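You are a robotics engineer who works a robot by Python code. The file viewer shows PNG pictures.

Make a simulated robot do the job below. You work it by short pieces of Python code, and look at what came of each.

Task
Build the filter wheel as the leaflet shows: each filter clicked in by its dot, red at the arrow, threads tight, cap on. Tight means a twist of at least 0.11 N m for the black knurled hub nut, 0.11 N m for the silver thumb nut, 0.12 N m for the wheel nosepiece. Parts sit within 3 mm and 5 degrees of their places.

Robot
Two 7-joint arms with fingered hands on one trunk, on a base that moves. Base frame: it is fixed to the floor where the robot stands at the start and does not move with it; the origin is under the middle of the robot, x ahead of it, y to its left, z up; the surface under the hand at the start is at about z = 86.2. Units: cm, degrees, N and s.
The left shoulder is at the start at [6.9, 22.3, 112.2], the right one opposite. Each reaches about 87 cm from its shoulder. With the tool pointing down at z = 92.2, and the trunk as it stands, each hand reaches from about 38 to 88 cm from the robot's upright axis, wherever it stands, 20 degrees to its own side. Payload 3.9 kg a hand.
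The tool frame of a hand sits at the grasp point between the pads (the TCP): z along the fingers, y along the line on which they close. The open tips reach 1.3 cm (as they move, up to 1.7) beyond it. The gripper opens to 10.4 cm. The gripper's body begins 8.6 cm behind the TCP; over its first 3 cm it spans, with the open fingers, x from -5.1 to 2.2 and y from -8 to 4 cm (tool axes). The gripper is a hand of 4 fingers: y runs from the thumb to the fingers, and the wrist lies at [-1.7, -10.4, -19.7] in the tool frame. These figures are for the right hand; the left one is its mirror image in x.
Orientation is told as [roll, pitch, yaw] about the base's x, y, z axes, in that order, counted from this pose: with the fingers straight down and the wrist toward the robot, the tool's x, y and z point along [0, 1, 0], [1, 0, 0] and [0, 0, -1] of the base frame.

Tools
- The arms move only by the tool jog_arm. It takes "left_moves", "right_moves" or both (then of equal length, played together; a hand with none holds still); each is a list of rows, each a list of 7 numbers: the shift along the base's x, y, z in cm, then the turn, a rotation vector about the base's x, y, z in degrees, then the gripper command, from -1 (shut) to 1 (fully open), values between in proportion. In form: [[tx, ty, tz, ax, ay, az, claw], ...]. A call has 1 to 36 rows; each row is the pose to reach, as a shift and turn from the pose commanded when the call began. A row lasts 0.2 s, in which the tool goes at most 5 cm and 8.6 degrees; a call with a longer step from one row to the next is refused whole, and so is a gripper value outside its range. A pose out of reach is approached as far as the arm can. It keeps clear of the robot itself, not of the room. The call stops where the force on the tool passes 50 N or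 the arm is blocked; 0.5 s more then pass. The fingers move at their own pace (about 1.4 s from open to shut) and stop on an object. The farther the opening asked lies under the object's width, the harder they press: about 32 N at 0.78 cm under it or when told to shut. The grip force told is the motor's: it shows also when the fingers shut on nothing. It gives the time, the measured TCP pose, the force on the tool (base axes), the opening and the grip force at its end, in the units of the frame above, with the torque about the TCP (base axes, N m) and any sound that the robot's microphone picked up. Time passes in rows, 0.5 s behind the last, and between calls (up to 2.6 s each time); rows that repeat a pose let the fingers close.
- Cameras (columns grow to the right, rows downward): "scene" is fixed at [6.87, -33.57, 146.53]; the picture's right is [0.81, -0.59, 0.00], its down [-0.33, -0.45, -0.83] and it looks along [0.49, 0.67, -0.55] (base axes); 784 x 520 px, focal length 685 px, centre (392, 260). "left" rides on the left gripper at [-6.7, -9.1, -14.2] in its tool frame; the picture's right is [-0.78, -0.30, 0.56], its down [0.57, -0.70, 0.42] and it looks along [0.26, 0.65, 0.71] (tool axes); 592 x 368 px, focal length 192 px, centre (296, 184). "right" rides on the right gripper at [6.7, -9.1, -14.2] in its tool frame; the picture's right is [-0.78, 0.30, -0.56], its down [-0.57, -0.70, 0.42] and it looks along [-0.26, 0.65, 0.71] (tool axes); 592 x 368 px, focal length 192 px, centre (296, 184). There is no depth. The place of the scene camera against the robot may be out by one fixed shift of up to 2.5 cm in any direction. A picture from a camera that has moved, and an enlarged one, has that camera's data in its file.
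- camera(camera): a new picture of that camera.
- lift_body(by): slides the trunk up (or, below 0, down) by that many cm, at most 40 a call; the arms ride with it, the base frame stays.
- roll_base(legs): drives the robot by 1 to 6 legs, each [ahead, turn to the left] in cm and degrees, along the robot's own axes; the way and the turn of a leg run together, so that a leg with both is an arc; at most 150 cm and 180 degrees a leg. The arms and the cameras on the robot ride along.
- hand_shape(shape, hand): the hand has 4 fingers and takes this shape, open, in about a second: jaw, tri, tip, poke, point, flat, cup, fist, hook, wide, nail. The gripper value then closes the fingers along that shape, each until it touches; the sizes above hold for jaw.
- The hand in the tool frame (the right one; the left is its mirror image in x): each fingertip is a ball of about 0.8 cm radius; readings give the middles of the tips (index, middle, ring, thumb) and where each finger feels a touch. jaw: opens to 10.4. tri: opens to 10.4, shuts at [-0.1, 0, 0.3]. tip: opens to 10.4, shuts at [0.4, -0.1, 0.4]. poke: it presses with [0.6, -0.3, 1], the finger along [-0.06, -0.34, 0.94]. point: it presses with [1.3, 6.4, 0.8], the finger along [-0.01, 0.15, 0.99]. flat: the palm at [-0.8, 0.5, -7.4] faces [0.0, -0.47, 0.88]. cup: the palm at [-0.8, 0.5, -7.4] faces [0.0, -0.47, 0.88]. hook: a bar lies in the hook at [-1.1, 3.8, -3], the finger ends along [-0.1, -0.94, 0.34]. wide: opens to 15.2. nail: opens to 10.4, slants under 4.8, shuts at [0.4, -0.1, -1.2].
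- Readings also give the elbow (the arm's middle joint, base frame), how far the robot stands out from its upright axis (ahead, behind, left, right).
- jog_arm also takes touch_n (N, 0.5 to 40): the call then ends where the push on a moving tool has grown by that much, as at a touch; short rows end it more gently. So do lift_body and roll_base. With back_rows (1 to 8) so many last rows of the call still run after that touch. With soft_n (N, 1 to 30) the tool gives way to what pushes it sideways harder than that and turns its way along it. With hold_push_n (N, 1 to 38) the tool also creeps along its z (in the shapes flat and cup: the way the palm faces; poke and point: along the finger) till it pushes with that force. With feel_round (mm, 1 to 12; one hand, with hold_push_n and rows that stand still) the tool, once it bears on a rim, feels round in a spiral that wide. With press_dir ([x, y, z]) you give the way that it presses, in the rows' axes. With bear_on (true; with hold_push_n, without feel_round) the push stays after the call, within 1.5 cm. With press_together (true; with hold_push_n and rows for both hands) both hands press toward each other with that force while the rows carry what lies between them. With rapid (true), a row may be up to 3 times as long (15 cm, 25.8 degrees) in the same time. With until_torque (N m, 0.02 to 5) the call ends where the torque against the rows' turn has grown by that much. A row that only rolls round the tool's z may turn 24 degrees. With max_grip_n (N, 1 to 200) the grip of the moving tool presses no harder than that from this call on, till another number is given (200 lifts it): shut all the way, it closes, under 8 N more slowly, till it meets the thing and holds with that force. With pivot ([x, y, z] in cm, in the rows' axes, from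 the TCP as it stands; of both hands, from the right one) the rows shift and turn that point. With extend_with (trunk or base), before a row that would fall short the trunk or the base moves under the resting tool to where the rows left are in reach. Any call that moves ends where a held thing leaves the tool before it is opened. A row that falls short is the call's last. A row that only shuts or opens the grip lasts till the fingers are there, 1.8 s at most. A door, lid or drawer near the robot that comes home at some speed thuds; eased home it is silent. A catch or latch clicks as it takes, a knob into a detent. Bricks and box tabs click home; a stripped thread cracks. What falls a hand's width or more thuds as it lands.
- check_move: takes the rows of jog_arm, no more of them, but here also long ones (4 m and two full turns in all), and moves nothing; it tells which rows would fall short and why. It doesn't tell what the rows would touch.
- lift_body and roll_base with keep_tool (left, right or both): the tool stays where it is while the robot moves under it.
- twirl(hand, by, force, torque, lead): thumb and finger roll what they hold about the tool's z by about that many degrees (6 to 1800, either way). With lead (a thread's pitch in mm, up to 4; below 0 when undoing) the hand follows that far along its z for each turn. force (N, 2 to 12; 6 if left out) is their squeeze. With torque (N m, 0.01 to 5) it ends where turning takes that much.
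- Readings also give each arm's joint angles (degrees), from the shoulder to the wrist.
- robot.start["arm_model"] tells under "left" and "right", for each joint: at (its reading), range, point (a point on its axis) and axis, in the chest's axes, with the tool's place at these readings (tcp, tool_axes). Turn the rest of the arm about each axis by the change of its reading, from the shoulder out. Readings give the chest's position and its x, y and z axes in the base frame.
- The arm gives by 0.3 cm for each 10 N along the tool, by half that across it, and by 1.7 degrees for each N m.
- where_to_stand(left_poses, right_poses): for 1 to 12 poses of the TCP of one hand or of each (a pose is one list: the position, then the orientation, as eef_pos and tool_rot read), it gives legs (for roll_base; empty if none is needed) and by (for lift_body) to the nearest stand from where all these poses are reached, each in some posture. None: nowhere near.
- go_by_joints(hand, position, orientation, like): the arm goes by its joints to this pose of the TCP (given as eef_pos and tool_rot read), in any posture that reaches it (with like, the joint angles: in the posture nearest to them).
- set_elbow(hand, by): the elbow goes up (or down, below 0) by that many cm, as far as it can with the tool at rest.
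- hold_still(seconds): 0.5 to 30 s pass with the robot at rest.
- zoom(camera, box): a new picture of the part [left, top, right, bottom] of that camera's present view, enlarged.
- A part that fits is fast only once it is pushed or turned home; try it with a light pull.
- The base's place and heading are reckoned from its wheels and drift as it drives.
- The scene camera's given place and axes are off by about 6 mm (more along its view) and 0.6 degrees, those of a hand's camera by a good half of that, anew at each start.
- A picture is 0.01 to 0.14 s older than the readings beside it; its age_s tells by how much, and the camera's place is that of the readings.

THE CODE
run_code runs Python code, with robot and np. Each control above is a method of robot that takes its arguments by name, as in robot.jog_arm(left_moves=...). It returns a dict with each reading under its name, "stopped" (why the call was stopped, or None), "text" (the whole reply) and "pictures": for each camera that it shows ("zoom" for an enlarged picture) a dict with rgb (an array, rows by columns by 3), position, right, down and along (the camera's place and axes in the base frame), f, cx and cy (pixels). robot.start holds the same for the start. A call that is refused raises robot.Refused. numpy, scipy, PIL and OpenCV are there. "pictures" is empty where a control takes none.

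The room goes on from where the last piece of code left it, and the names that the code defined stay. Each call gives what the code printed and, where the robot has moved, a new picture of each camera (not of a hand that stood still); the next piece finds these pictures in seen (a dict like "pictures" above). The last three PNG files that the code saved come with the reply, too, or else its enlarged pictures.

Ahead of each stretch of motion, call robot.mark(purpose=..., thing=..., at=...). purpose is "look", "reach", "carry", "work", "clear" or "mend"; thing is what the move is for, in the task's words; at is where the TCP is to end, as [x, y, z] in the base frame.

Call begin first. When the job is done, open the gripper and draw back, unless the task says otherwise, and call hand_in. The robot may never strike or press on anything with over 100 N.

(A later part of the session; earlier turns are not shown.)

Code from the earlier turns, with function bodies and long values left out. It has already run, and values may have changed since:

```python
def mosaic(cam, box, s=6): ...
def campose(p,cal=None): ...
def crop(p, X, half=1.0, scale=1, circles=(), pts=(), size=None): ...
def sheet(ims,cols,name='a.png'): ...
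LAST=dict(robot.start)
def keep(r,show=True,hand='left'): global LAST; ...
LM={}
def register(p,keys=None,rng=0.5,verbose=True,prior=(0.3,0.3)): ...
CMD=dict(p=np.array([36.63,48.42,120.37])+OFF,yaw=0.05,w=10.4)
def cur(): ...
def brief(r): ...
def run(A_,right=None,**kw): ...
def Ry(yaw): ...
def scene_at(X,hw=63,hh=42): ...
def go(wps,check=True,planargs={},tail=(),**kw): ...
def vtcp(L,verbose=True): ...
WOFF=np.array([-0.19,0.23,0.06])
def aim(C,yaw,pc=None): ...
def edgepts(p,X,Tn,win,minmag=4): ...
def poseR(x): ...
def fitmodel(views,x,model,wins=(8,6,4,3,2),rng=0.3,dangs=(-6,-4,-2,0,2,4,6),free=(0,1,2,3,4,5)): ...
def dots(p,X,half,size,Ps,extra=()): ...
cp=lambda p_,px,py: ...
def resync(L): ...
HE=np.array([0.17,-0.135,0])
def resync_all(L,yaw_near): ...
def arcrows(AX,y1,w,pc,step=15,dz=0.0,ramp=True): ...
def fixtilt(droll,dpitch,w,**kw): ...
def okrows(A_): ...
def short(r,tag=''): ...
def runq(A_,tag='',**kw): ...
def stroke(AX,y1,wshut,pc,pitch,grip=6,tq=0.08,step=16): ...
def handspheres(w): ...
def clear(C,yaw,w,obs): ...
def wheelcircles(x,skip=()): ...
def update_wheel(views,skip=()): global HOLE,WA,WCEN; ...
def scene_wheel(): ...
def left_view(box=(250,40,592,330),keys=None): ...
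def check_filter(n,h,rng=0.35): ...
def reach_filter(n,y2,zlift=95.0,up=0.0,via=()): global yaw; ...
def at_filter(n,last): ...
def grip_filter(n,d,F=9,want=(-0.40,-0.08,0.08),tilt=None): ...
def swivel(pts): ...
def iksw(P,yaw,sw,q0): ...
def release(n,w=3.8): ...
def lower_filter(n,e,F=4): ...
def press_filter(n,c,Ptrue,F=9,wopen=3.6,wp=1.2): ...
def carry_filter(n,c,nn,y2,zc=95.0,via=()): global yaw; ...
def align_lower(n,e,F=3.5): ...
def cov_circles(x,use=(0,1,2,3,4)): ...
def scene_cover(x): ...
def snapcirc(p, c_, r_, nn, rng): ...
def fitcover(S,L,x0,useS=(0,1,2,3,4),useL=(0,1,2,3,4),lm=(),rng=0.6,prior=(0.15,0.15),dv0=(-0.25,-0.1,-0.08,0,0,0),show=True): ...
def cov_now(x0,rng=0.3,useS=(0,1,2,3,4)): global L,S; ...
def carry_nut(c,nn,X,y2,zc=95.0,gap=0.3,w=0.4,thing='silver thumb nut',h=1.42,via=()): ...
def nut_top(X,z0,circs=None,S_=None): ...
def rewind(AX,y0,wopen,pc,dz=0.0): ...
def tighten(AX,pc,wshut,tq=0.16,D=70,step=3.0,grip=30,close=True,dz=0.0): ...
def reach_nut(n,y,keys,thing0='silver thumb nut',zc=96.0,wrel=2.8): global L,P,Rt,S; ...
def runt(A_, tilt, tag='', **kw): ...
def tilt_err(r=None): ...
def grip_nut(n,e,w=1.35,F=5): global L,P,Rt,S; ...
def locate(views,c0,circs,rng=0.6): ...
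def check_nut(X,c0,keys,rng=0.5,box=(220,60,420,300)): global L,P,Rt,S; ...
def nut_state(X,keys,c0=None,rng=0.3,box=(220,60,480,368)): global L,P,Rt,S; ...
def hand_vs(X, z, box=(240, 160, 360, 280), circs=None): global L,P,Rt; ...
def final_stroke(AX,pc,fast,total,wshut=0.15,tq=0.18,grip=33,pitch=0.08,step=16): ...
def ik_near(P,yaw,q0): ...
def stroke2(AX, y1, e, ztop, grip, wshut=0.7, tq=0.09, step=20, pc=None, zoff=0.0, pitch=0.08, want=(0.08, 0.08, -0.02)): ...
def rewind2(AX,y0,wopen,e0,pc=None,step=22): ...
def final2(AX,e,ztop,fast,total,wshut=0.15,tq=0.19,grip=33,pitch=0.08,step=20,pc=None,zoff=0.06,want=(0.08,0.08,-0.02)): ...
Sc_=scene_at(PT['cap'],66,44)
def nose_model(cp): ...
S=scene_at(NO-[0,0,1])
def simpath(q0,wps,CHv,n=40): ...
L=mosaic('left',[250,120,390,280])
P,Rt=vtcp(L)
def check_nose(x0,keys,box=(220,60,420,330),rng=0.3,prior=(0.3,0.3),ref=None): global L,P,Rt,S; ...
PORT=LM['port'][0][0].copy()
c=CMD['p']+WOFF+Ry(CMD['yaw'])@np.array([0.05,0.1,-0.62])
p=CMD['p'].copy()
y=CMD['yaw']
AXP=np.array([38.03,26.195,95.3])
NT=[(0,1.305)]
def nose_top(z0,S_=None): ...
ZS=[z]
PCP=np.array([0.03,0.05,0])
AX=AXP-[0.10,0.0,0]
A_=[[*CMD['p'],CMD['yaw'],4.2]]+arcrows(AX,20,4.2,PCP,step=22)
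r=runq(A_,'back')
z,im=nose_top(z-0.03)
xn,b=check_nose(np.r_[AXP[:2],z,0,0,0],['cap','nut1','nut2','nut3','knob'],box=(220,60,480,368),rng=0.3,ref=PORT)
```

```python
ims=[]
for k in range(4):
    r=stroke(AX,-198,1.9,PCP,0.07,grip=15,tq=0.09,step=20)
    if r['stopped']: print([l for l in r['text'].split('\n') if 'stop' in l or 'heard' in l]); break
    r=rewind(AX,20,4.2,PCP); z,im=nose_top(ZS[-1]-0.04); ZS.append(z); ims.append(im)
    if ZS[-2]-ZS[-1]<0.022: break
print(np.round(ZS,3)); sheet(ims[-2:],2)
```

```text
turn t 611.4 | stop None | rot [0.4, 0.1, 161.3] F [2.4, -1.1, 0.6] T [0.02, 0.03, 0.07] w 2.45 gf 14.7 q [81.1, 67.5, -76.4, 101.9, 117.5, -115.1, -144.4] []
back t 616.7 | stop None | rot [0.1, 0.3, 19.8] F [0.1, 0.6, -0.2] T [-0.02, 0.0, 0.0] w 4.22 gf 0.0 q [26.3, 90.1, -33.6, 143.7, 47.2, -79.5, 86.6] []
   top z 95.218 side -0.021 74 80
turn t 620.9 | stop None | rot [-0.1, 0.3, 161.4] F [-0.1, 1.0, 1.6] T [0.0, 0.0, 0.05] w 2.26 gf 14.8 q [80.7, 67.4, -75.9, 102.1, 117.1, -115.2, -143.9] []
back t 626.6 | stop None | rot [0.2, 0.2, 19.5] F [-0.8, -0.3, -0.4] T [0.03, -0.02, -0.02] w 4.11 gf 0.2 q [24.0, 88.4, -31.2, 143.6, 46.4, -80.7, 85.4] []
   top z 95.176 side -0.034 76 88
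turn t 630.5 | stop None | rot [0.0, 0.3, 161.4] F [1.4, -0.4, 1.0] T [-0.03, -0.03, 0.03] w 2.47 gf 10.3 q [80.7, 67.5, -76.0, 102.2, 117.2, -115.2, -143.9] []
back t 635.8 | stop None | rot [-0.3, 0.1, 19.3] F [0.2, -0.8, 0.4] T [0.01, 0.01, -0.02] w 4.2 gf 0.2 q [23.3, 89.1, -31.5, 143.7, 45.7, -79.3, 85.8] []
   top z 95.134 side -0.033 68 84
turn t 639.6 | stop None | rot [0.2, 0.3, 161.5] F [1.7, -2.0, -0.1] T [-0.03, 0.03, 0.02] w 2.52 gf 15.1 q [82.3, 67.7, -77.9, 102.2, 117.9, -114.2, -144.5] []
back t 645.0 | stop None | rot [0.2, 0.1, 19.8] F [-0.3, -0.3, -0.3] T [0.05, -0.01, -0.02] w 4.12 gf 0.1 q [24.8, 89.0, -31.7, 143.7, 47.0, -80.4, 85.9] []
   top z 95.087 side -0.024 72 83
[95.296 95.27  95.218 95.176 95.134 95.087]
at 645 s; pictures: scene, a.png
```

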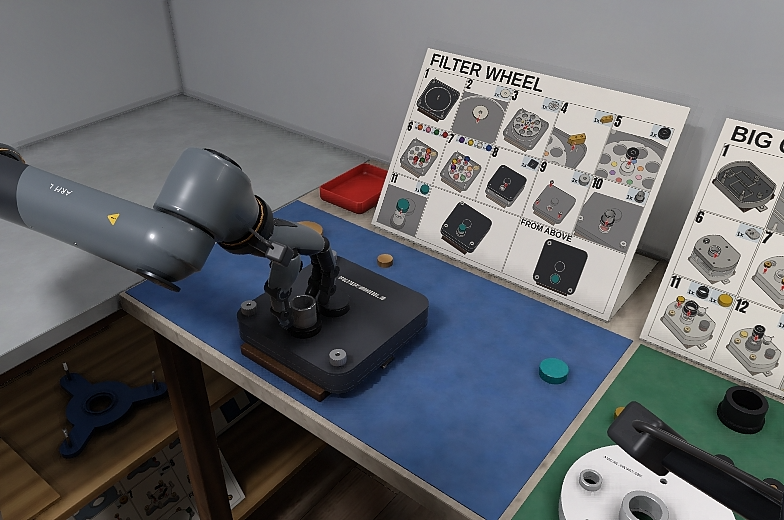

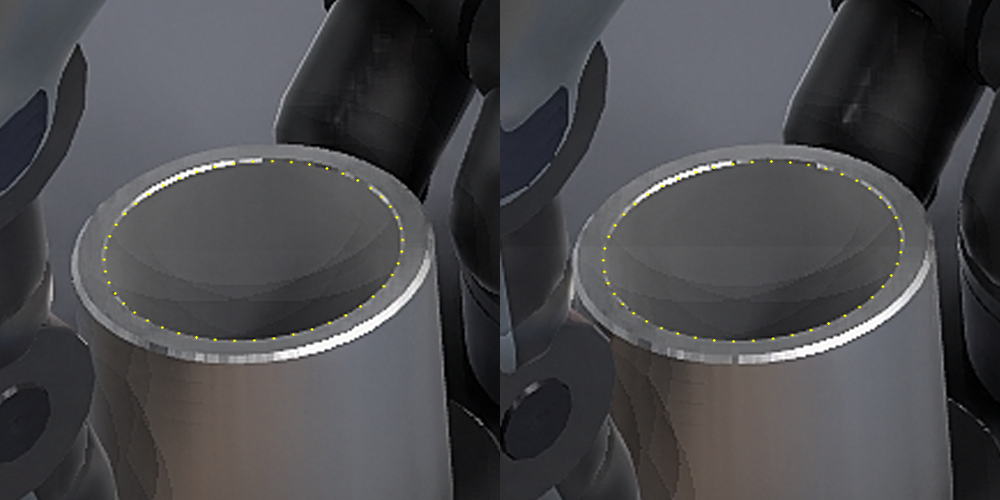

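```python
for k in range(3):
    r=stroke(AX,-198,1.7,PCP,0.075,grip=22,tq=0.10,step=16)
    if r['stopped']:
        print([l for l in r['text'].split('\n') if 'stop' in l or 'heard' in l]); break
    r=rewind(AX,20,4.2,PCP); z,im=nose_top(ZS[-1]-0.04); ZS.append(z); ims.append(im)
    if ZS[-2]-ZS[-1]<0.025: break
print(np.round(ZS,3)); brief(r); sheet(ims[-2:],2)
```

```text
turn t 647.5 | stop stopped in row 9 (left hand): the torque grew by the amount asked; the commanded pose is now the measured one | rot [0.3, 0.1, -53.9] F [-0.1, 4.1, -1.4] T [0.04, 0.01, 0.09] w 2.23 gf 22.1 q [18.9, 99.4, -19.1, 127.9, 108.4, -47.7, -19.0] []
['stopped in row 9 (left hand): the torque grew by the amount asked; the commanded pose is now the measured one']
[95.296 95.27  95.218 95.176 95.134 95.087]
t 647.5 stop stopped in row 9 (left hand): the torque grew by the amount asked; the commanded pose is now the measured one | pos(w) [38.19 26.07 94.41] rot [0.3, 0.1, -53.9] | cmd [38.177 25.978 94.35 ] -198.0 | F [-0.1, 4.1, -1.4] T [0.04, 0.01, 0.09] | w 2.23 gf 22.1
    left_fingertips: [[-0.93, 2.11, 0.39], [1.14, 1.86, 0.35], [3.03, -0.34, -6.47], [0.09, -2.02, 0.33]]
    left_touch: [[-0.68, 1.61, 0.33], [0.85, 1.38, 0.37], -, [0.11, -1.42, 0.28]]
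    left_joint angles: [18.9, 99.4, -19.1, 127.9, 108.4, -47.7, -19.0]
    left joints allow a turn about the tool's z of: [180.0, -160.0]
    stopped in row 9 (left hand): the torque grew by the amount asked; the commanded pose is now the measured one
at 648 s; pictures: scene, left, a.png
```

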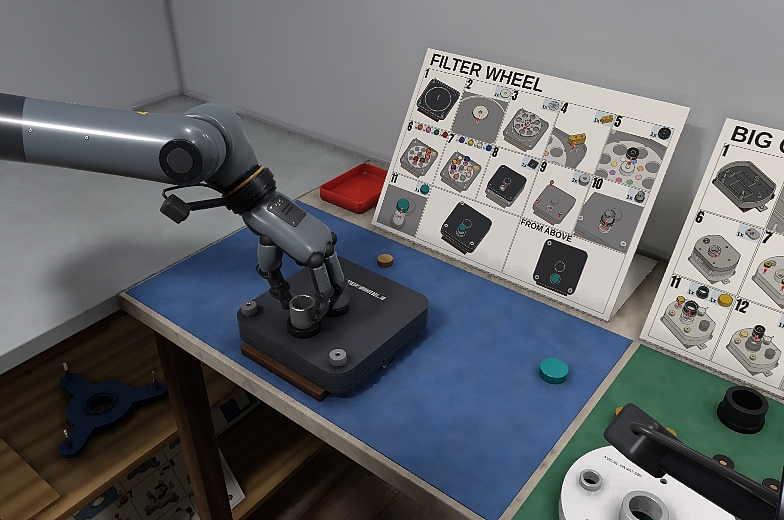

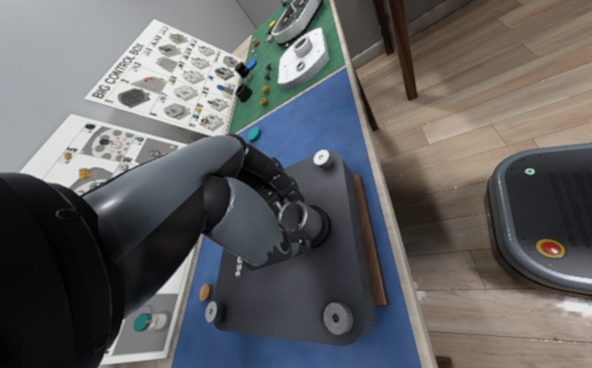

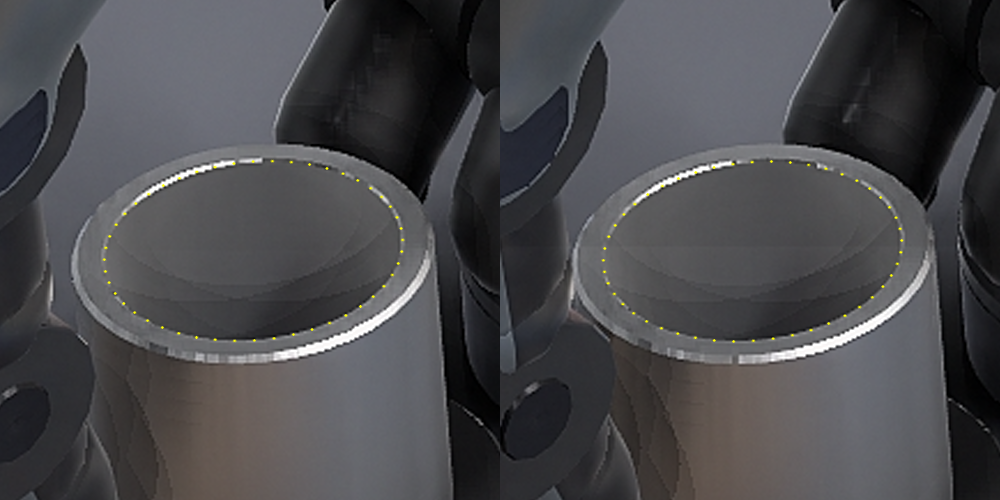

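```python
CMD['yaw']=-53.6; CMD['p']=np.array([38.2,25.98,94.41]); CMD['w']=1.7
Sa=scene_at(AXP-[0,0,2.3],66,44); print(nose_top(95.07,Sa)[0])
AXl=CMD['p']+WOFF+Ry(CMD['yaw'])@PCP+[0,0.05,0]
r=tighten(AXl,PCP,1.3,tq=0.115,D=60,step=2.5,grip=27,close=False); brief(r)
Sb=scene_at(AXP-[0,0,2.3],66,44)
for k in range(2):
    r=keep(robot.hold_still(seconds=0.5),False); print(r['time_s'],r['left_torque'],r['left_ft_force'],r['left_tool_rot'],r['left_gripper_force'])
sheet([crop(p_,np.r_[AXP[:2],93],3.6,size=700) for p_ in (Sa,Sb)],2)
```

```text
top z 95.066 side -0.021 85 90
95.06645710067475
tight t 648.7 | stop stopped in row 4 (left hand): the torque grew by the amount asked; the commanded pose is now the measured one | rot [0.2, 0.0, -59.4] F [2.2, 2.1, 0.7] T [0.01, -0.06, 0.14] w 2.24 gf 27.4 q [19.8, 96.6, -18.4, 125.6, 111.7, -52.1, -26.4] []
   turned 5.8
['left_torque: [0.01, -0.06, 0.14]', 'right_torque: [-0.03, -0.01, -0.03]', 'stopped in row 4 (left hand): the torque grew by the amount asked; the commanded pose is now the measured one']
t 648.7 stop stopped in row 4 (left hand): the torque grew by the amount asked; the commanded pose is now the measured one | pos(w) [38.25 26.33 94.46] rot [0.2, 0.0, -59.4] | cmd [38.202 26.035 94.41 ] -59.15 | F [2.2, 2.1, 0.7] T [0.01, -0.06, 0.14] | w 2.24 gf 27.4
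    left_fingertips: [[-0.88, 2.27, 0.38], [1.14, 1.86, 0.35], [3.03, -0.34, -6.47], [-0.12, -1.83, 0.2]]
    left_touch: [[-0.63, 1.72, 0.4], [0.69, 1.36, 0.57], -, [-0.16, -1.39, 0.18]]
    left_joint angles: [19.8, 96.6, -18.4, 125.6, 111.7, -52.1, -26.4]
    left joints allow a turn about the tool's z of: [170.0, -160.0]
    stopped in row 4 (left hand): the torque grew by the amount asked; the commanded pose is now the measured one
649.2 [-0.04, -0.1, 0.13] [2.8, -0.4, 0.1] [0.1, 0.0, -59.5] 26.4
649.8 [-0.03, -0.06, 0.11] [2.9, 0.5, -0.1] [0.1, 0.0, -59.5] 27.3
at 650 s; pictures: scene, left, a.png
```

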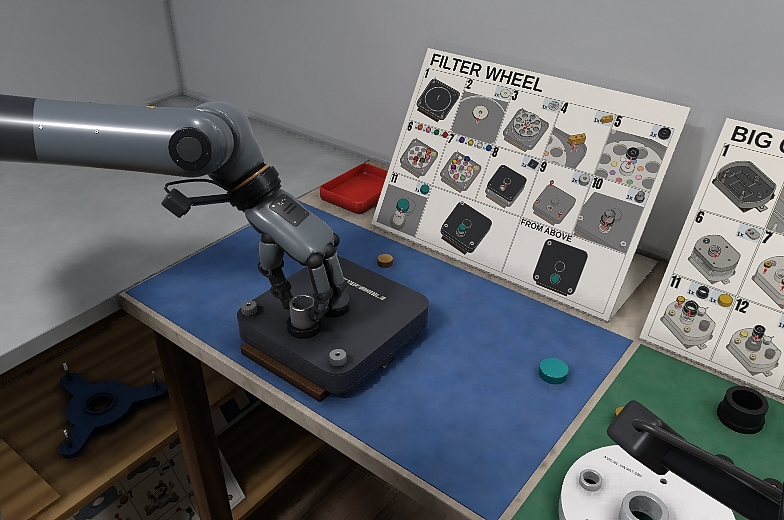

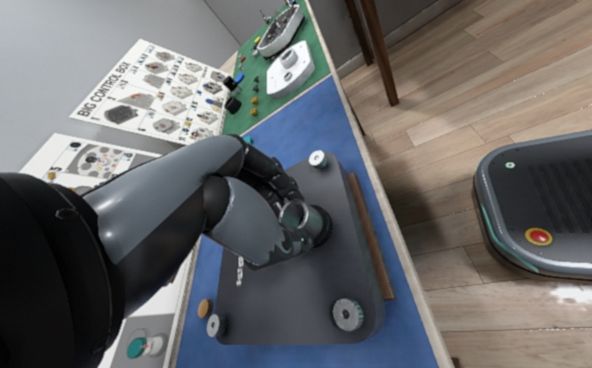

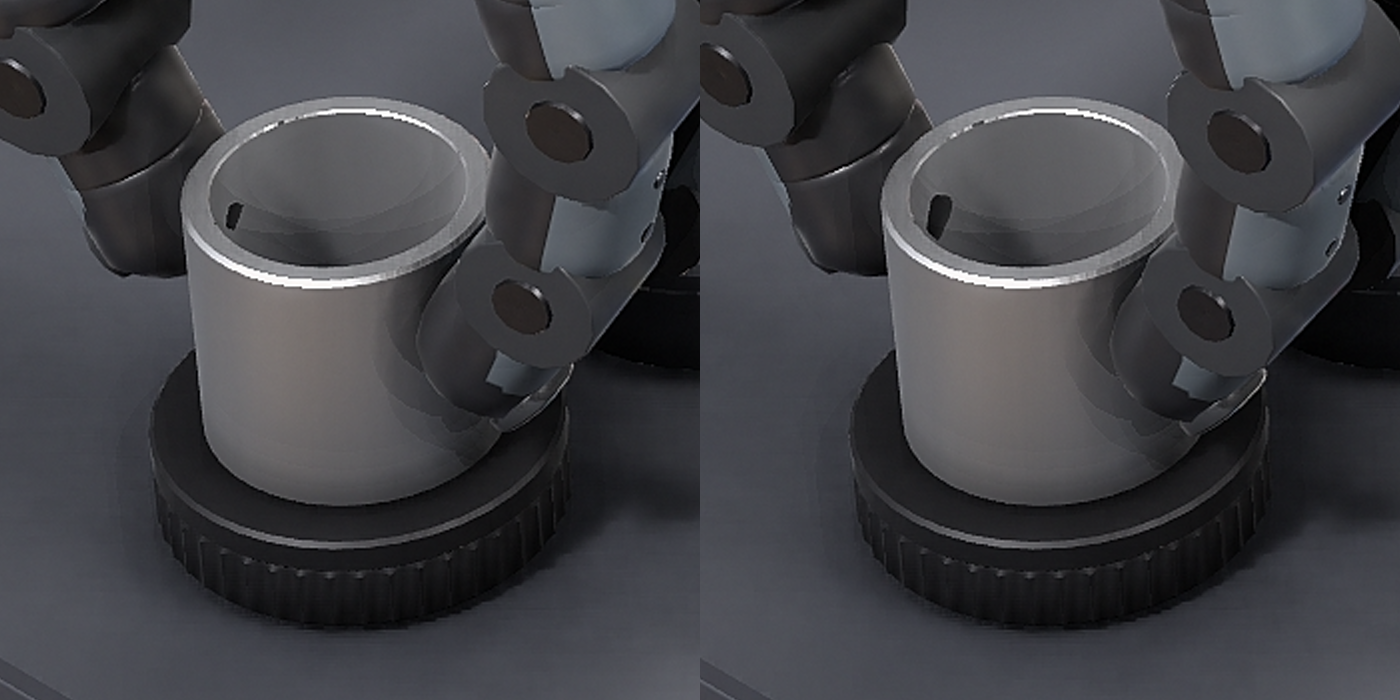

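```python
CMD['p']=np.array([38.25,26.2,94.45]); AXl=CMD['p']+WOFF+Ry(CMD['yaw'])@np.array([0.03,0.15,0])
A_=arcrows(AXl,CMD['yaw']-4.5,1.3,np.array([0.03,0.15,0]),step=1.5,ramp=False); r=runq(A_,'tight',max_grip_n=27); print([l for l in r['text'].split('\n') if 'heard' in l])
Sc2=scene_at(AXP-[0,0,2.3],66,44)
r=keep(robot.hold_still(seconds=0.5),False); print(r['time_s'],r['left_torque'],r['left_ft_force'],r['left_tool_rot'],r['left_gripper_force'])
sheet([crop(p_,np.r_[AXP[:2],91.5]-[1,1.4,0],1.5,size=600) for p_ in (Sa,Sb,Sc2)],3)
```

```text
tight t 650.8 | stop None | rot [0.2, 0.0, -64.0] F [3.6, 1.6, 0.6] T [-0.04, -0.1, 0.22] w 2.26 gf 26.8 q [21.0, 94.0, -18.4, 123.5, 113.2, -55.9, -31.7] []
[]
651.3 [-0.07, -0.08, 0.17] [4.6, 0.8, 0.9] [0.2, -0.1, -64.0] 26.8
at 651 s; pictures: scene, left, a.png
```

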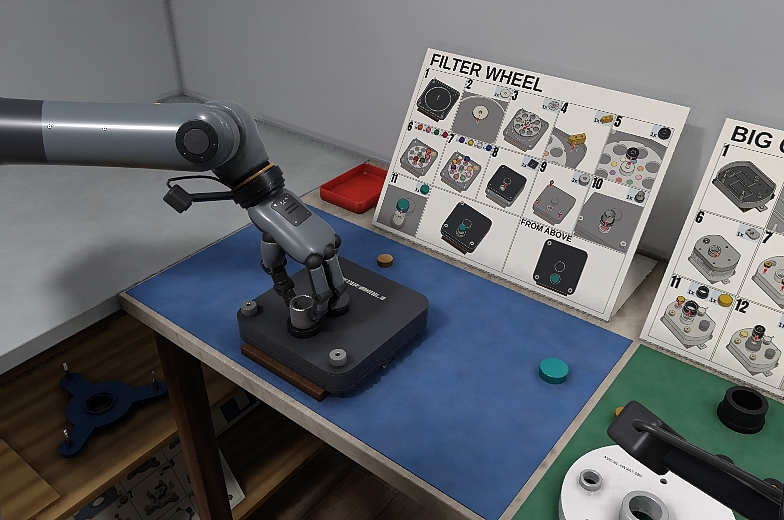

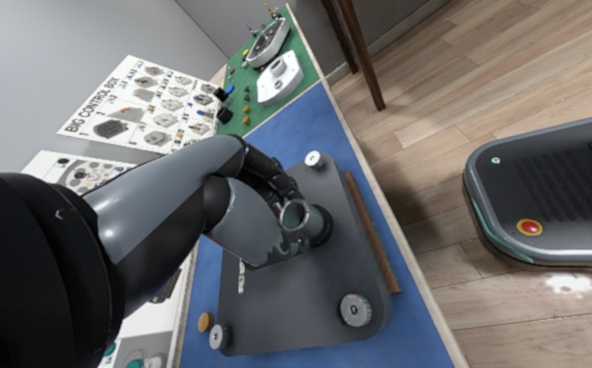

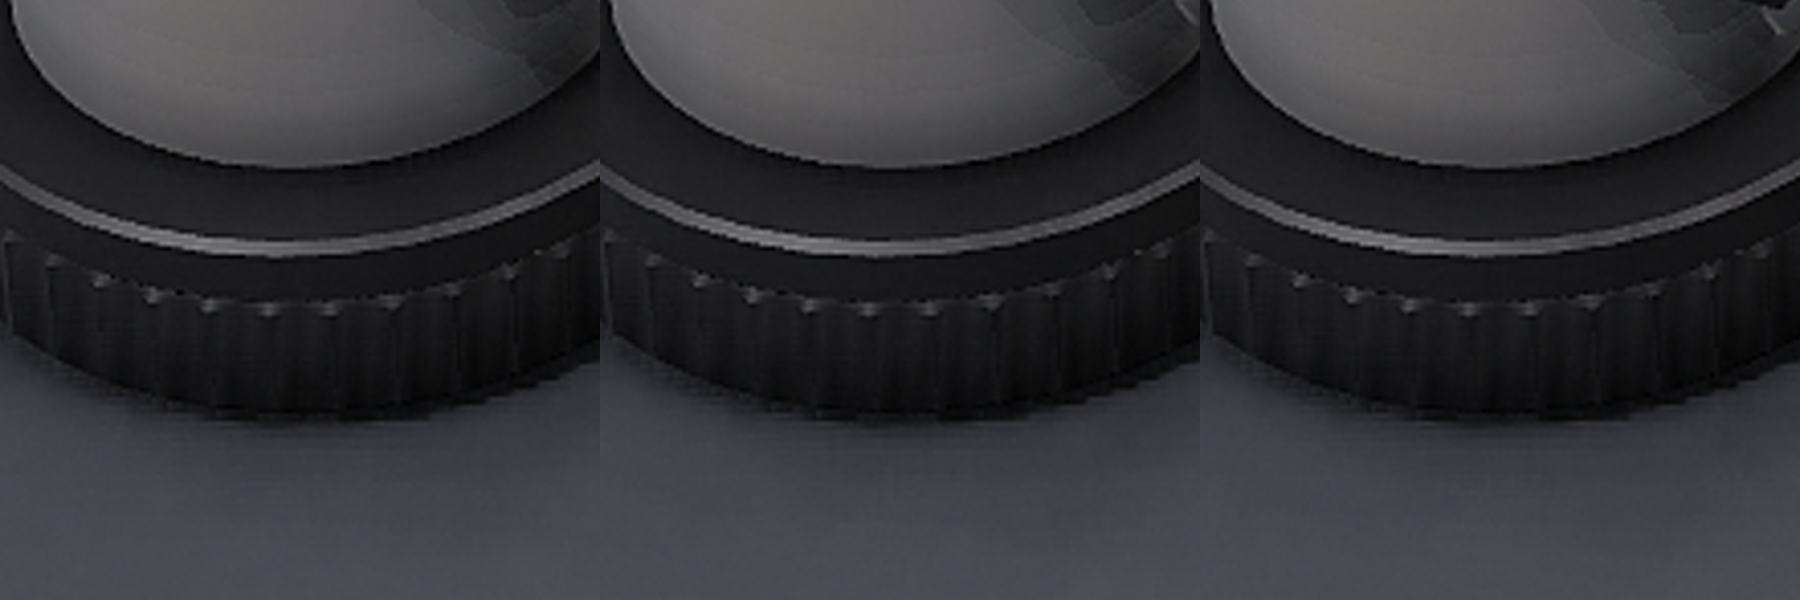

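```python
CAP=LM['cap'][0][0].copy(); CT_=[(0,1.701)]
p=CMD['p'].copy(); y0=CMD['yaw']; T=aim([CAP[0],CAP[1],88.9],-36,[0.08,0.03,0])
robot.mark(purpose='clear',thing='wheel nosepiece',at=[float(p[0]),float(p[1]),97.5]); runq([[*p,y0,4.4]],'open')
robot.mark(purpose='reach',thing='cap',at=[float(T[0]),float(T[1]),87.5])
r=go([[p[0],p[1],98.5,y0,4.4],[T[0],T[1],96.5,-36,4.7],[*T,-36,4.7]],planargs=dict(rad=2.2,vmax=3.8,acc=1.0,vend=0.6)); print(r['left_elbow'])
Sn=scene_at(AXP-[0,0,2],66,44); z,im=nose_top(95.066,Sn); LM['nose']=[(np.r_[AXP[:2]+[-0.018,0.011],z],1.305)]
e=hand_vs(CAP,CAP[2],circs=CT_)
S=scene_at(CAP); tp=np.array([P+Rt@(HE+t) for t in r['left_fingertips']])
sheet([crop(p_,CAP,4.5,size=700,circles=LM['cap'],pts=tp) for p_ in (S,L)],2)
```

```text
open t 653.1 | stop None | rot [0.2, -0.1, -64.0] F [-0.6, -1.0, -1.0] T [0.03, -0.01, 0.02] w 4.49 gf 0.1 q [21.1, 93.8, -18.4, 123.4, 113.3, -56.1, -31.8] []
t 656.9 stop None | pos(w) [61.29  4.89 88.62] rot [0.0, 0.1, -36.6] | cmd [61.191  4.887 88.84 ] -36.0 | F [0.8, 0.2, 0.4] T [-0.01, 0.03, -0.01] | w 4.64 gf 0.0
    left_fingertips: [[-1.01, 3.09, 0.35], [1.1, 3.12, 0.38], [3.02, -0.68, -5.41], [0.0, -3.17, 0.21]]
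    left_joint angles: [62.8, 36.0, -55.5, 77.6, 61.9, -57.5, 13.7]
    left joints allow a turn about the tool's z of: [50.0, -110.0]
[24.67, 32.34, 106.21]
   top z 95.074 side -0.032 86 90
reg left [ 0.191 -0.318 -0.608 -0.003 -0.002 -0.   ] med 0.17 90 95 of 103
   part in true tool [-0.24  -0.48   0.609] true-cmd-WOFF [ 0.6   -0.046 -0.792]
at 657 s; pictures: scene, left, a.png
```

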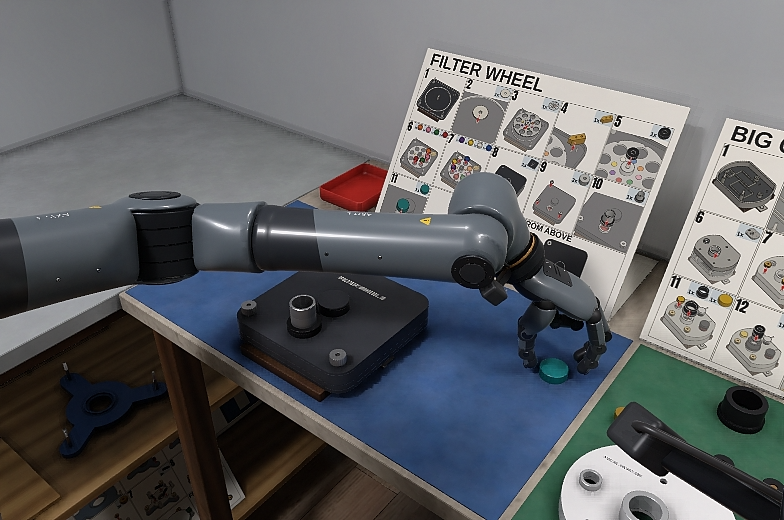

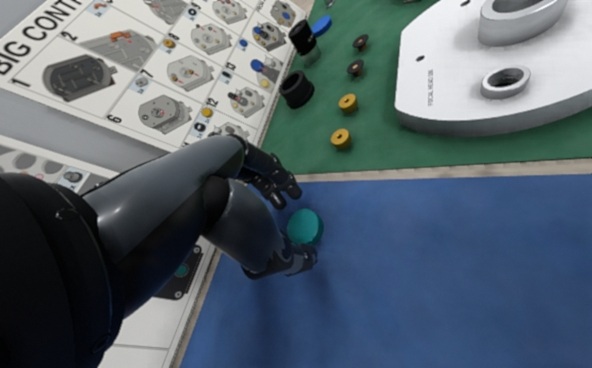

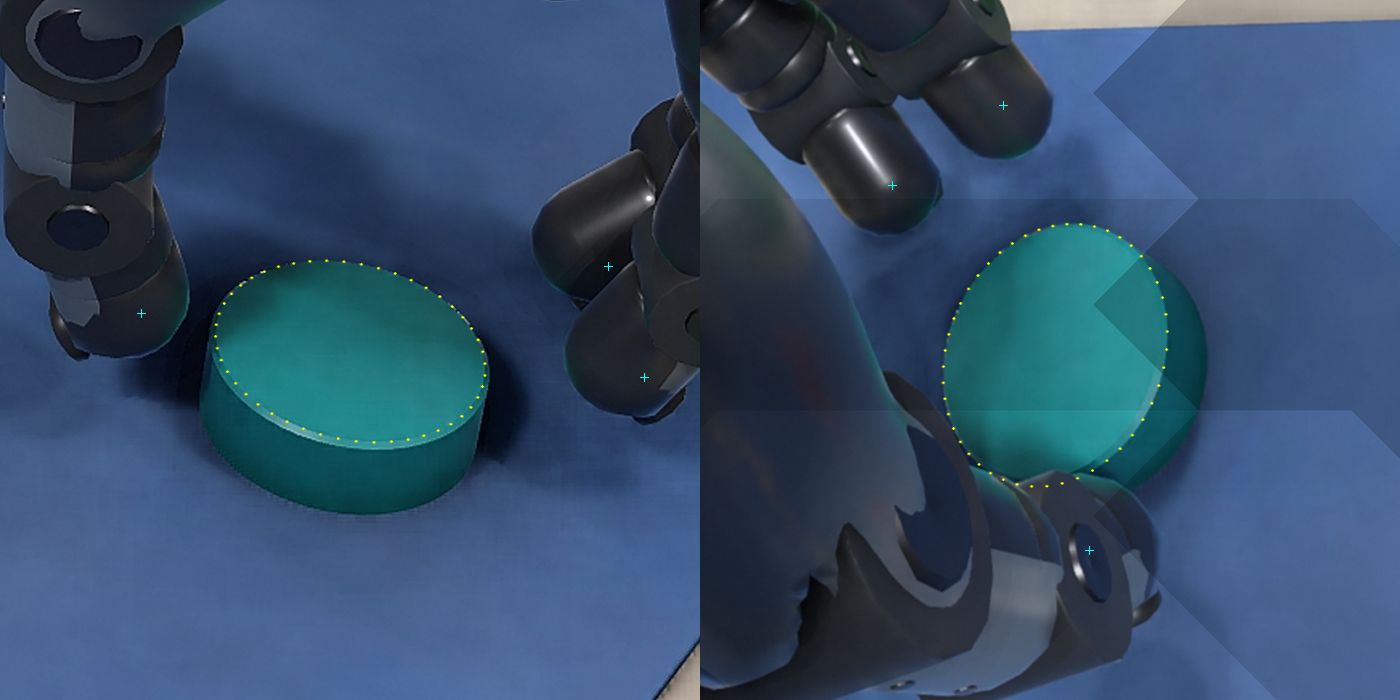

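```python
def cap_model(cp):
    az=np.arctan2(cp[1],cp[0]); dist=np.hypot(cp[0],cp[1]); Xs=[]; Ts=[]
    def arc(z,r_,a0,a1,n):
        t=az+np.radians(np.linspace(a0,a1,n)); Xs.append(np.stack([r_*np.cos(t),r_*np.sin(t),np.full(n,z)],1)); Ts.append(np.stack([-np.sin(t),np.cos(t),0*t],1))
    arc(CZ1,CR1,-80,80,60); arc(CZ0,CR0,105,255,60); arc(-CHT,CR1,-75,75,60)
    for s_ in (-1,1):
        t=az+s_*np.arccos(CR1/dist); zz=np.linspace(-0.2,-1.1,12); Xs.append(np.stack([CR1*np.cos(t)+0*zz,CR1*np.sin(t)+0*zz,zz],1)); Ts.append(np.tile([0,0,1.],(12,1)))
    return np.concatenate(Xs),np.concatenate(Ts)
CZ1,CR1,CZ0,CR0,CHT=-0.06,1.775,-0.02,1.74,1.22
xk,Ps=fitmodel([Sc_],np.r_[CAP,0,0,0],cap_model,wins=(4,3,2),rng=0,free=(0,1))
L['dv']=np.r_[-0.25,-0.25,-0.08,0,0,0]; c0=locate([S,L],CAP-[0,0,0.05],[(0,1.76)],0.6)
xq,Ps=fitmodel([L],np.r_[c0[:2],CAP[2],0,0,0],cap_model,wins=(10,6,4,3,2),rng=0,free=(0,1,2))
L['dv'][:3]+=xk[:3]-xq[:3]; print('dv',L['dv']); P,Rt=vtcp(L); e=Rt.T@(xk[:3]-P)-HE; print('cap in true tool',e,'true-cmd-WOFF',P+Rt@HE-CMD['p']-WOFF)
tp=np.array([P+Rt@(HE+t) for t in LAST['left_fingertips']])
sheet([dots(p_,CAP,4.5,700,np.r_[cap_model(campose(p_)[0]-xk[:3])[0]+xk[:3],tp]) for p_ in (S,L)],2)
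```

```text
model [61.076  5.169 87.499] rot [0. 0. 0.] med 0.72 174 204 | in tool(cmd) [0.086 0.03  1.401] dyaw 36.0
locate [61.19   5.25  87.286] [-0.3  0.2 -0.2 -0.2]
model [61.129  5.24  87.421] rot [0. 0. 0.] med 0.46 154 177 | in tool(cmd) [0.175 0.031 1.479] dyaw 36.0
dv [-0.303 -0.321 -0.002  0.     0.     0.   ]
vtcp [61.114  4.852 88.713] [  0.07   0.08 -36.45] minus cmd [-0.077 -0.035 -0.127]
cap in true tool [ 0.061 -0.082  1.215] true-cmd-WOFF [ 0.106 -0.048 -0.187]
at 657 s; pictures: a.png
```

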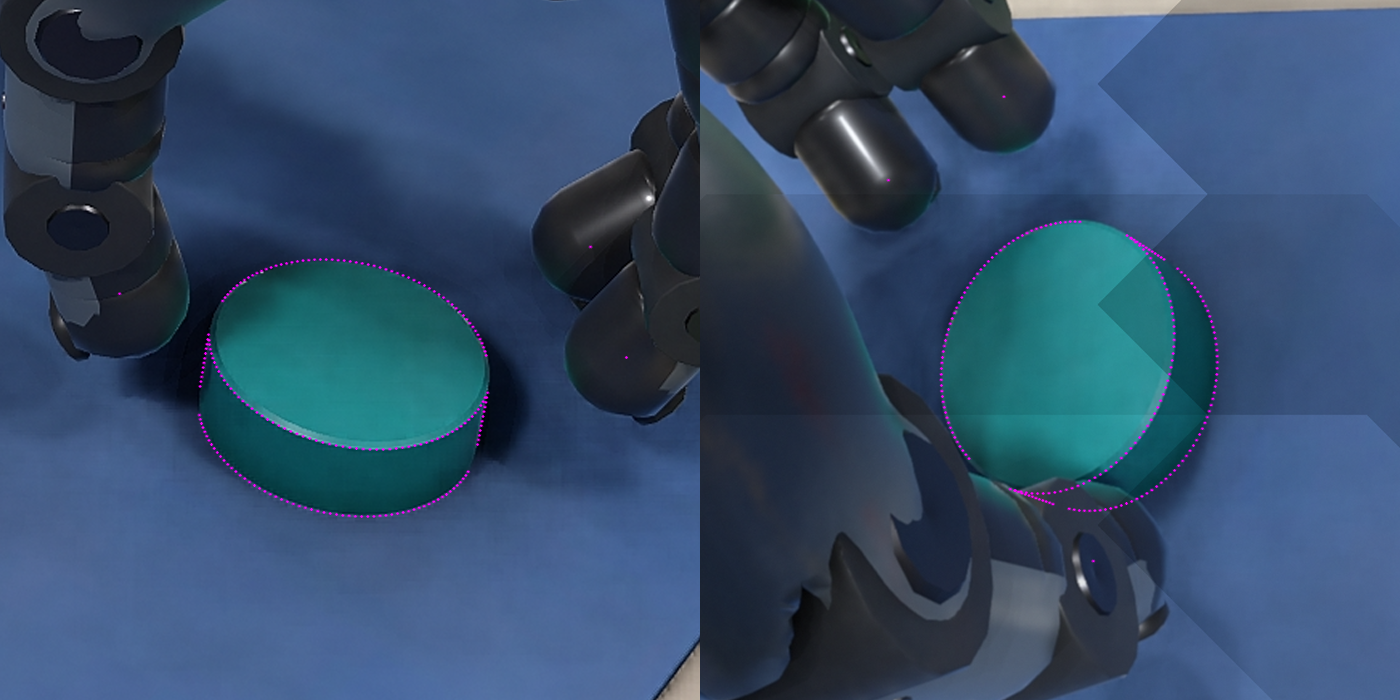

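```python
d=Ry(-36)@(e-np.array([0.08,0.0,-0.01])); p0=CMD['p'].copy(); p=p0+d
A_=[[*(p0+f*d),-36,4.7-0.3*f] for f in (0.25,0.6,0.87,1.0)]+[[*p,-36,2.9]]*3
r=runq(A_,'grip',max_grip_n=5); print(r['left_fingertips'],r['left_touch'])
LM.pop('cap')
def check_cap(x0,keys=None,box=(240,150,370,290),rng=0.3,ref=None):
    global S,L,P,Rt
    dv=L['dv'].copy(); S=scene_at(x0[:3]-[0,0,1.3],66,44); L=mosaic('left',list(box)); L['dv']=np.r_[dv[:3],0,0,0]
    if keys: register(L,keys,rng=0.32)
    L['cmd']=cur(); P,Rt=vtcp(L); x0=np.array(x0,float); x0[:3]=locate([S,L],x0[:3]-[0,0,0.05],[(0,1.76)],rng)+[0,0,0.05]
    x,Ps=fitmodel([S,L],x0,cap_model,wins=(8,5,3,2),rng=0,free=(0,1,2,3,4)); b=x[:3]-CHT*poseR(x)[:,2]
    print('top in true tool',Rt.T@(x[:3]-P)-HE,'bottom',b, '' if ref is None else ('- tube top',b-ref))
    ex=[] if ref is None else [(ref,1.55,(0,255,255)),(ref-[0,0,2.9],1.585,(0,255,255))]
    sheet([dots(p_,x[:3]-[0,0,1.3],4.0,750,X_,extra=ex) for p_,X_ in zip((S,L),Ps)],2); return x,b
xk,b=check_cap(xk)
```

```text
grip t 659.4 | stop None | rot [0.1, 0.1, -36.6] F [0.3, -0.4, 0.0] T [0.02, -0.02, 0.0] w 3.04 gf 3.5 q [61.8, 35.9, -55.8, 77.6, 61.2, -56.6, 13.8] []
[[-0.94, 2.2, 0.4], [1.07, 2.23, 0.38], [3.01, -0.74, -5.98], [-0.04, -2.36, 0.3]] [[-0.58, 1.59, 0.39], [0.85, 1.6, 0.38], None, [0.05, -1.77, 0.38]]
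vtcp [60.925  4.867 87.762] [  0.01  -0.02 -36.45] minus cmd [-0.188 -0.053  0.146]
locate [61.01  5.17 87.62] [ 0.9 -0.9  0.8  0.5]
model [61.103  5.199 87.569] rot [-1.57 -0.75  0.  ] med 0.46 236 295 | in tool(cmd) [0.145 0.117 0.106] dyaw 36.0
top in true tool [0.203 0.081 0.193] bottom [61.119  5.165 86.35 ]
at 659 s; pictures: scene, left, a.png
```

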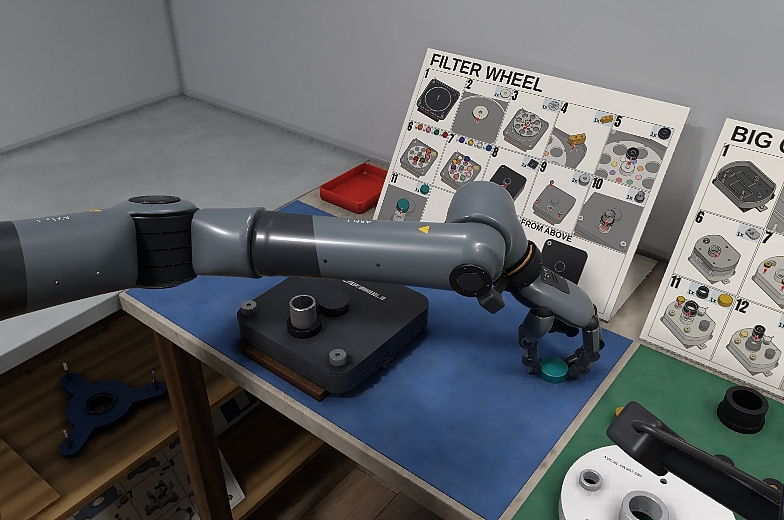

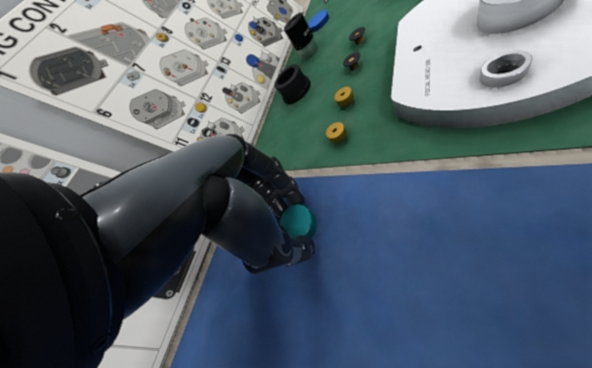

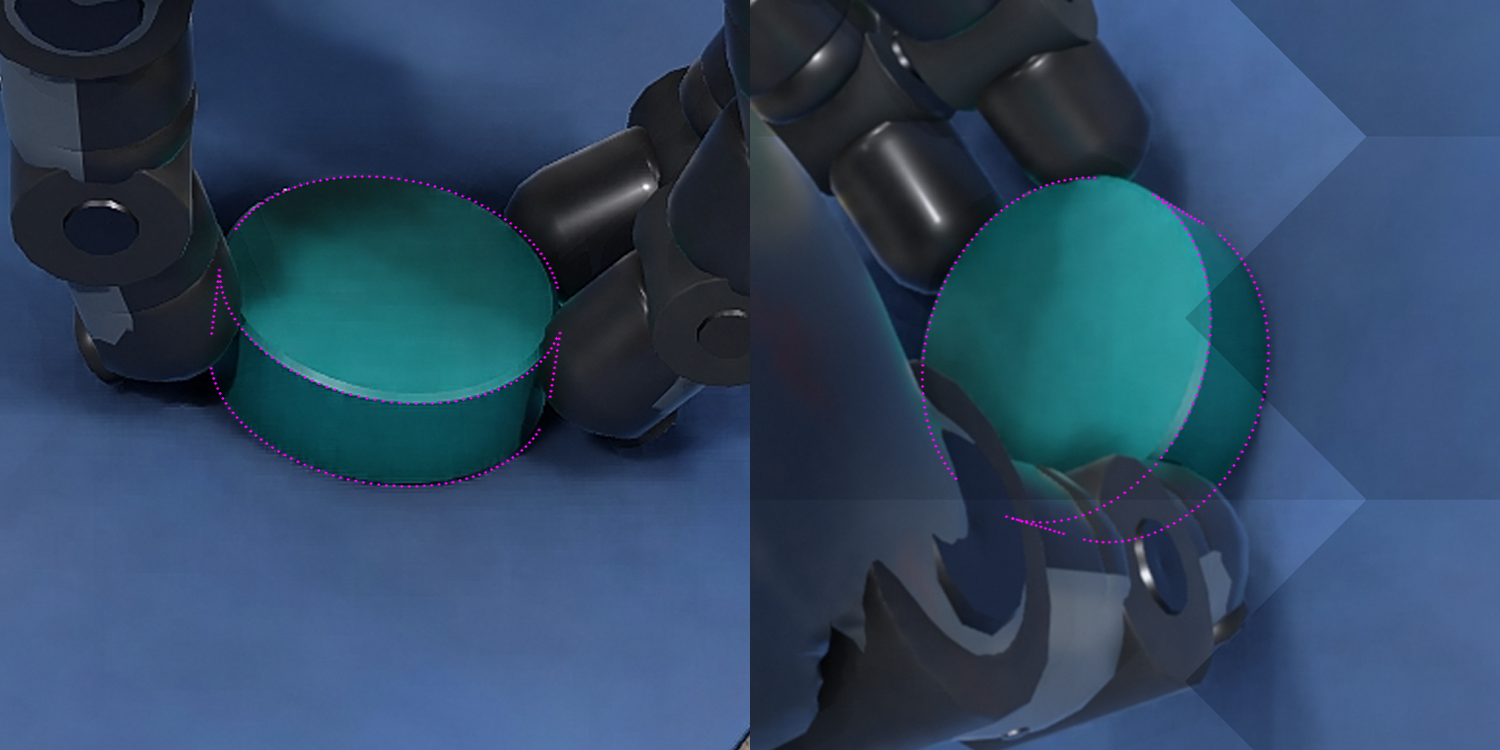

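```python
TUBE=np.array([38.012,26.206,95.07])
T=aim(TUBE+[0,0,0.15],-36,[0.1,0.05,0.1]); robot.mark(purpose='carry',thing='cap',at=[float(t) for t in T])
p=CMD['p'].copy()
r=runq([[p[0],p[1],p[2]+dz,-36,2.9] for dz in (0.3,0.9,1.5)],'lift'); print(r['left_fingertips'],r['left_touch'])
xk,b=check_cap(xk+[0,0,1.5,0,0,0],rng=0.45)
```

```text
lift t 660.4 | stop None | rot [0.0, 0.1, -36.6] F [0.3, 1.4, -0.3] T [0.0, -0.02, 0.0] w 3.05 gf 4.1 q [62.7, 36.4, -55.1, 78.1, 62.0, -58.0, 13.7] []
[[-0.94, 2.2, 0.4], [1.07, 2.23, 0.38], [2.99, -0.52, -6.01], [-0.04, -2.36, 0.3]] [[-0.52, 1.61, 0.48], [0.92, 1.54, 0.39], None, [0.16, -1.76, 0.44]]
vtcp [60.998  4.987 89.112] [  0.09  -0.02 -36.42] minus cmd [-0.115  0.067 -0.003]
locate [61.153  5.289 88.852] [ 0.2 -0.2  0.2  0.2]
model [61.18   5.295 88.891] rot [ 0.54 -1.15  0.  ] med 0.51 260 304 | in tool(cmd) [0.268 0.123 0.284] dyaw 36.0
top in true tool [0.185 0.099 0.222] bottom [61.205  5.307 87.672]
at 660 s; pictures: scene, left, a.png
```

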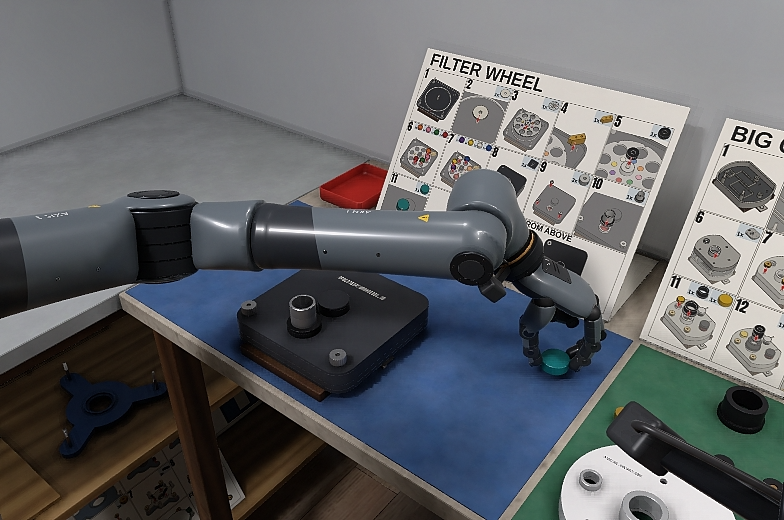

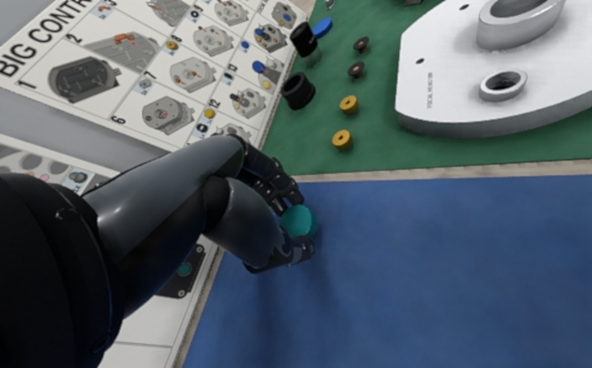

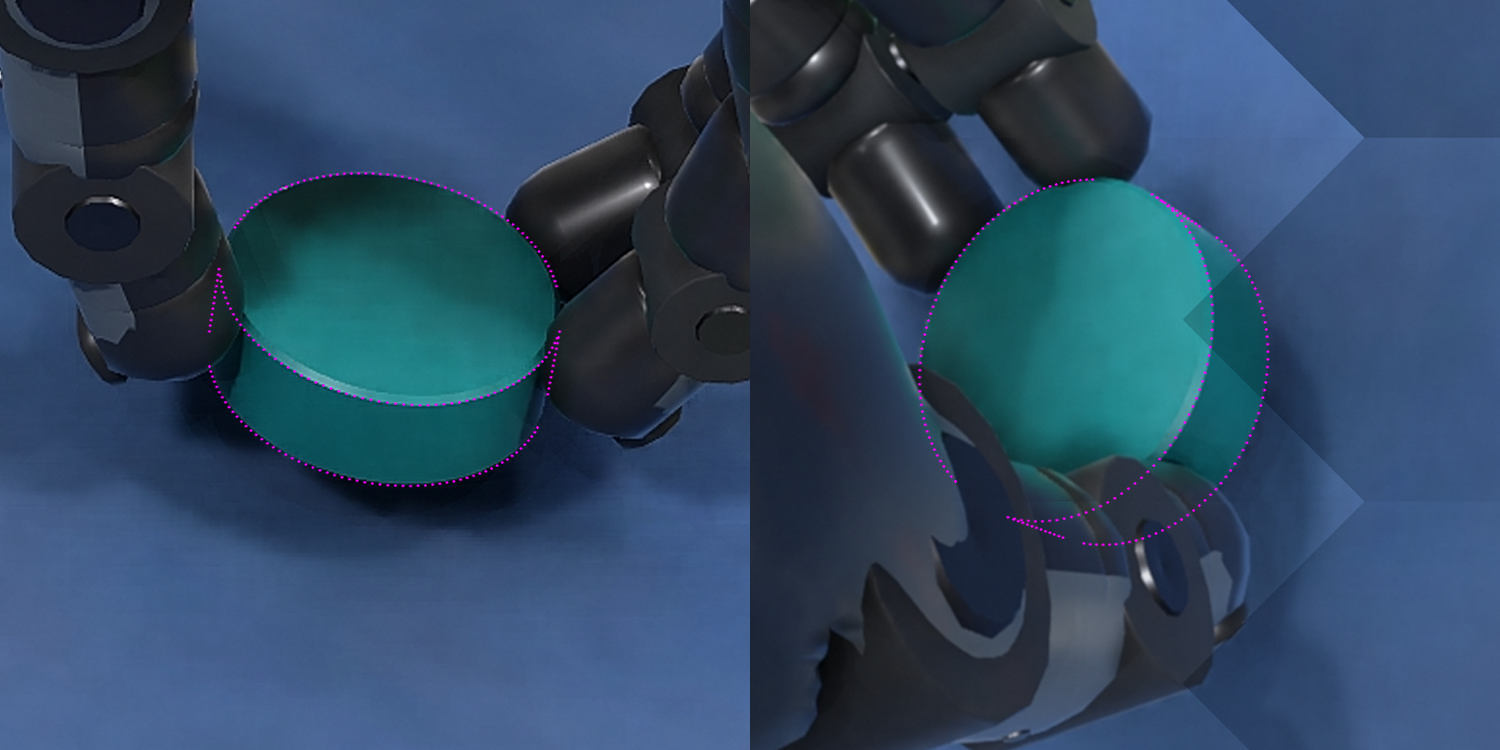

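```python
c=CMD['p']+WOFF+Ry(CMD['yaw'])@np.array([0.14,0.08,0.17])
r=carry_nut(c,np.array([0,0,1.]),TUBE,-38,zc=98.6,gap=0.45,w=2.9,thing='cap',h=1.22)
L['dv']=np.r_[-0.22,-0.15,-0.1,0,0,0]
xk,b=check_cap(np.r_[TUBE+[0,0,1.65],0,0,0],['nut1','nut2','nut3'],box=(190,120,400,368),rng=0.6,ref=TUBE); print('true-cmd-WOFF',P+Rt@HE-CMD['p']-WOFF)
```

```text
t 664.2 stop None | pos(w) [37.9  26.04 96.9 ] rot [0.1, 0.3, -38.8] | cmd [38.053 25.915 96.85 ] -38.0 | F [-0.3, -0.7, 0.1] T [0.0, -0.03, 0.02] | w 3.03 gf 5.2
    left_fingertips: [[-0.92, 2.01, 0.44], [1.07, 2.23, 0.38], [2.97, -0.6, -6.21], [-0.08, -2.47, 0.31]]
    left_touch: [[-0.55, 1.54, 0.38], [0.95, 1.57, 0.39], -, [-0.01, -1.85, 0.42]]
    left_joint angles: [19.9, 110.5, -19.9, 134.7, 102.3, -39.4, 4.3]
    left joints allow a turn about the tool's z of: [190.0, -140.0]
reg left [-0.089 -0.221 -0.112 -0.052  0.019 -0.158] med 0.11 177 179 of 180
vtcp [37.882 26.049 96.887] [  0.18   0.2  -38.75] minus cmd [-0.171  0.134  0.037]
locate [37.922 26.367 96.819] [-0.5  0.7 -0.6 -0.2]
model [37.941 26.415 96.86 ] rot [-0.07 -0.55  0.  ] med 0.62 208 298 | in tool(cmd) [ 0.261 -0.105  0.05 ] dyaw 38.0
top in true tool [ 0.153 -0.048  0.029] bottom [37.953 26.414 95.64 ] ('- tube top', array([-0.059,  0.208,  0.57 ]))
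true-cmd-WOFF [ 0.02   0.121 -0.022]
at 664 s; pictures: scene, left, a.png
```

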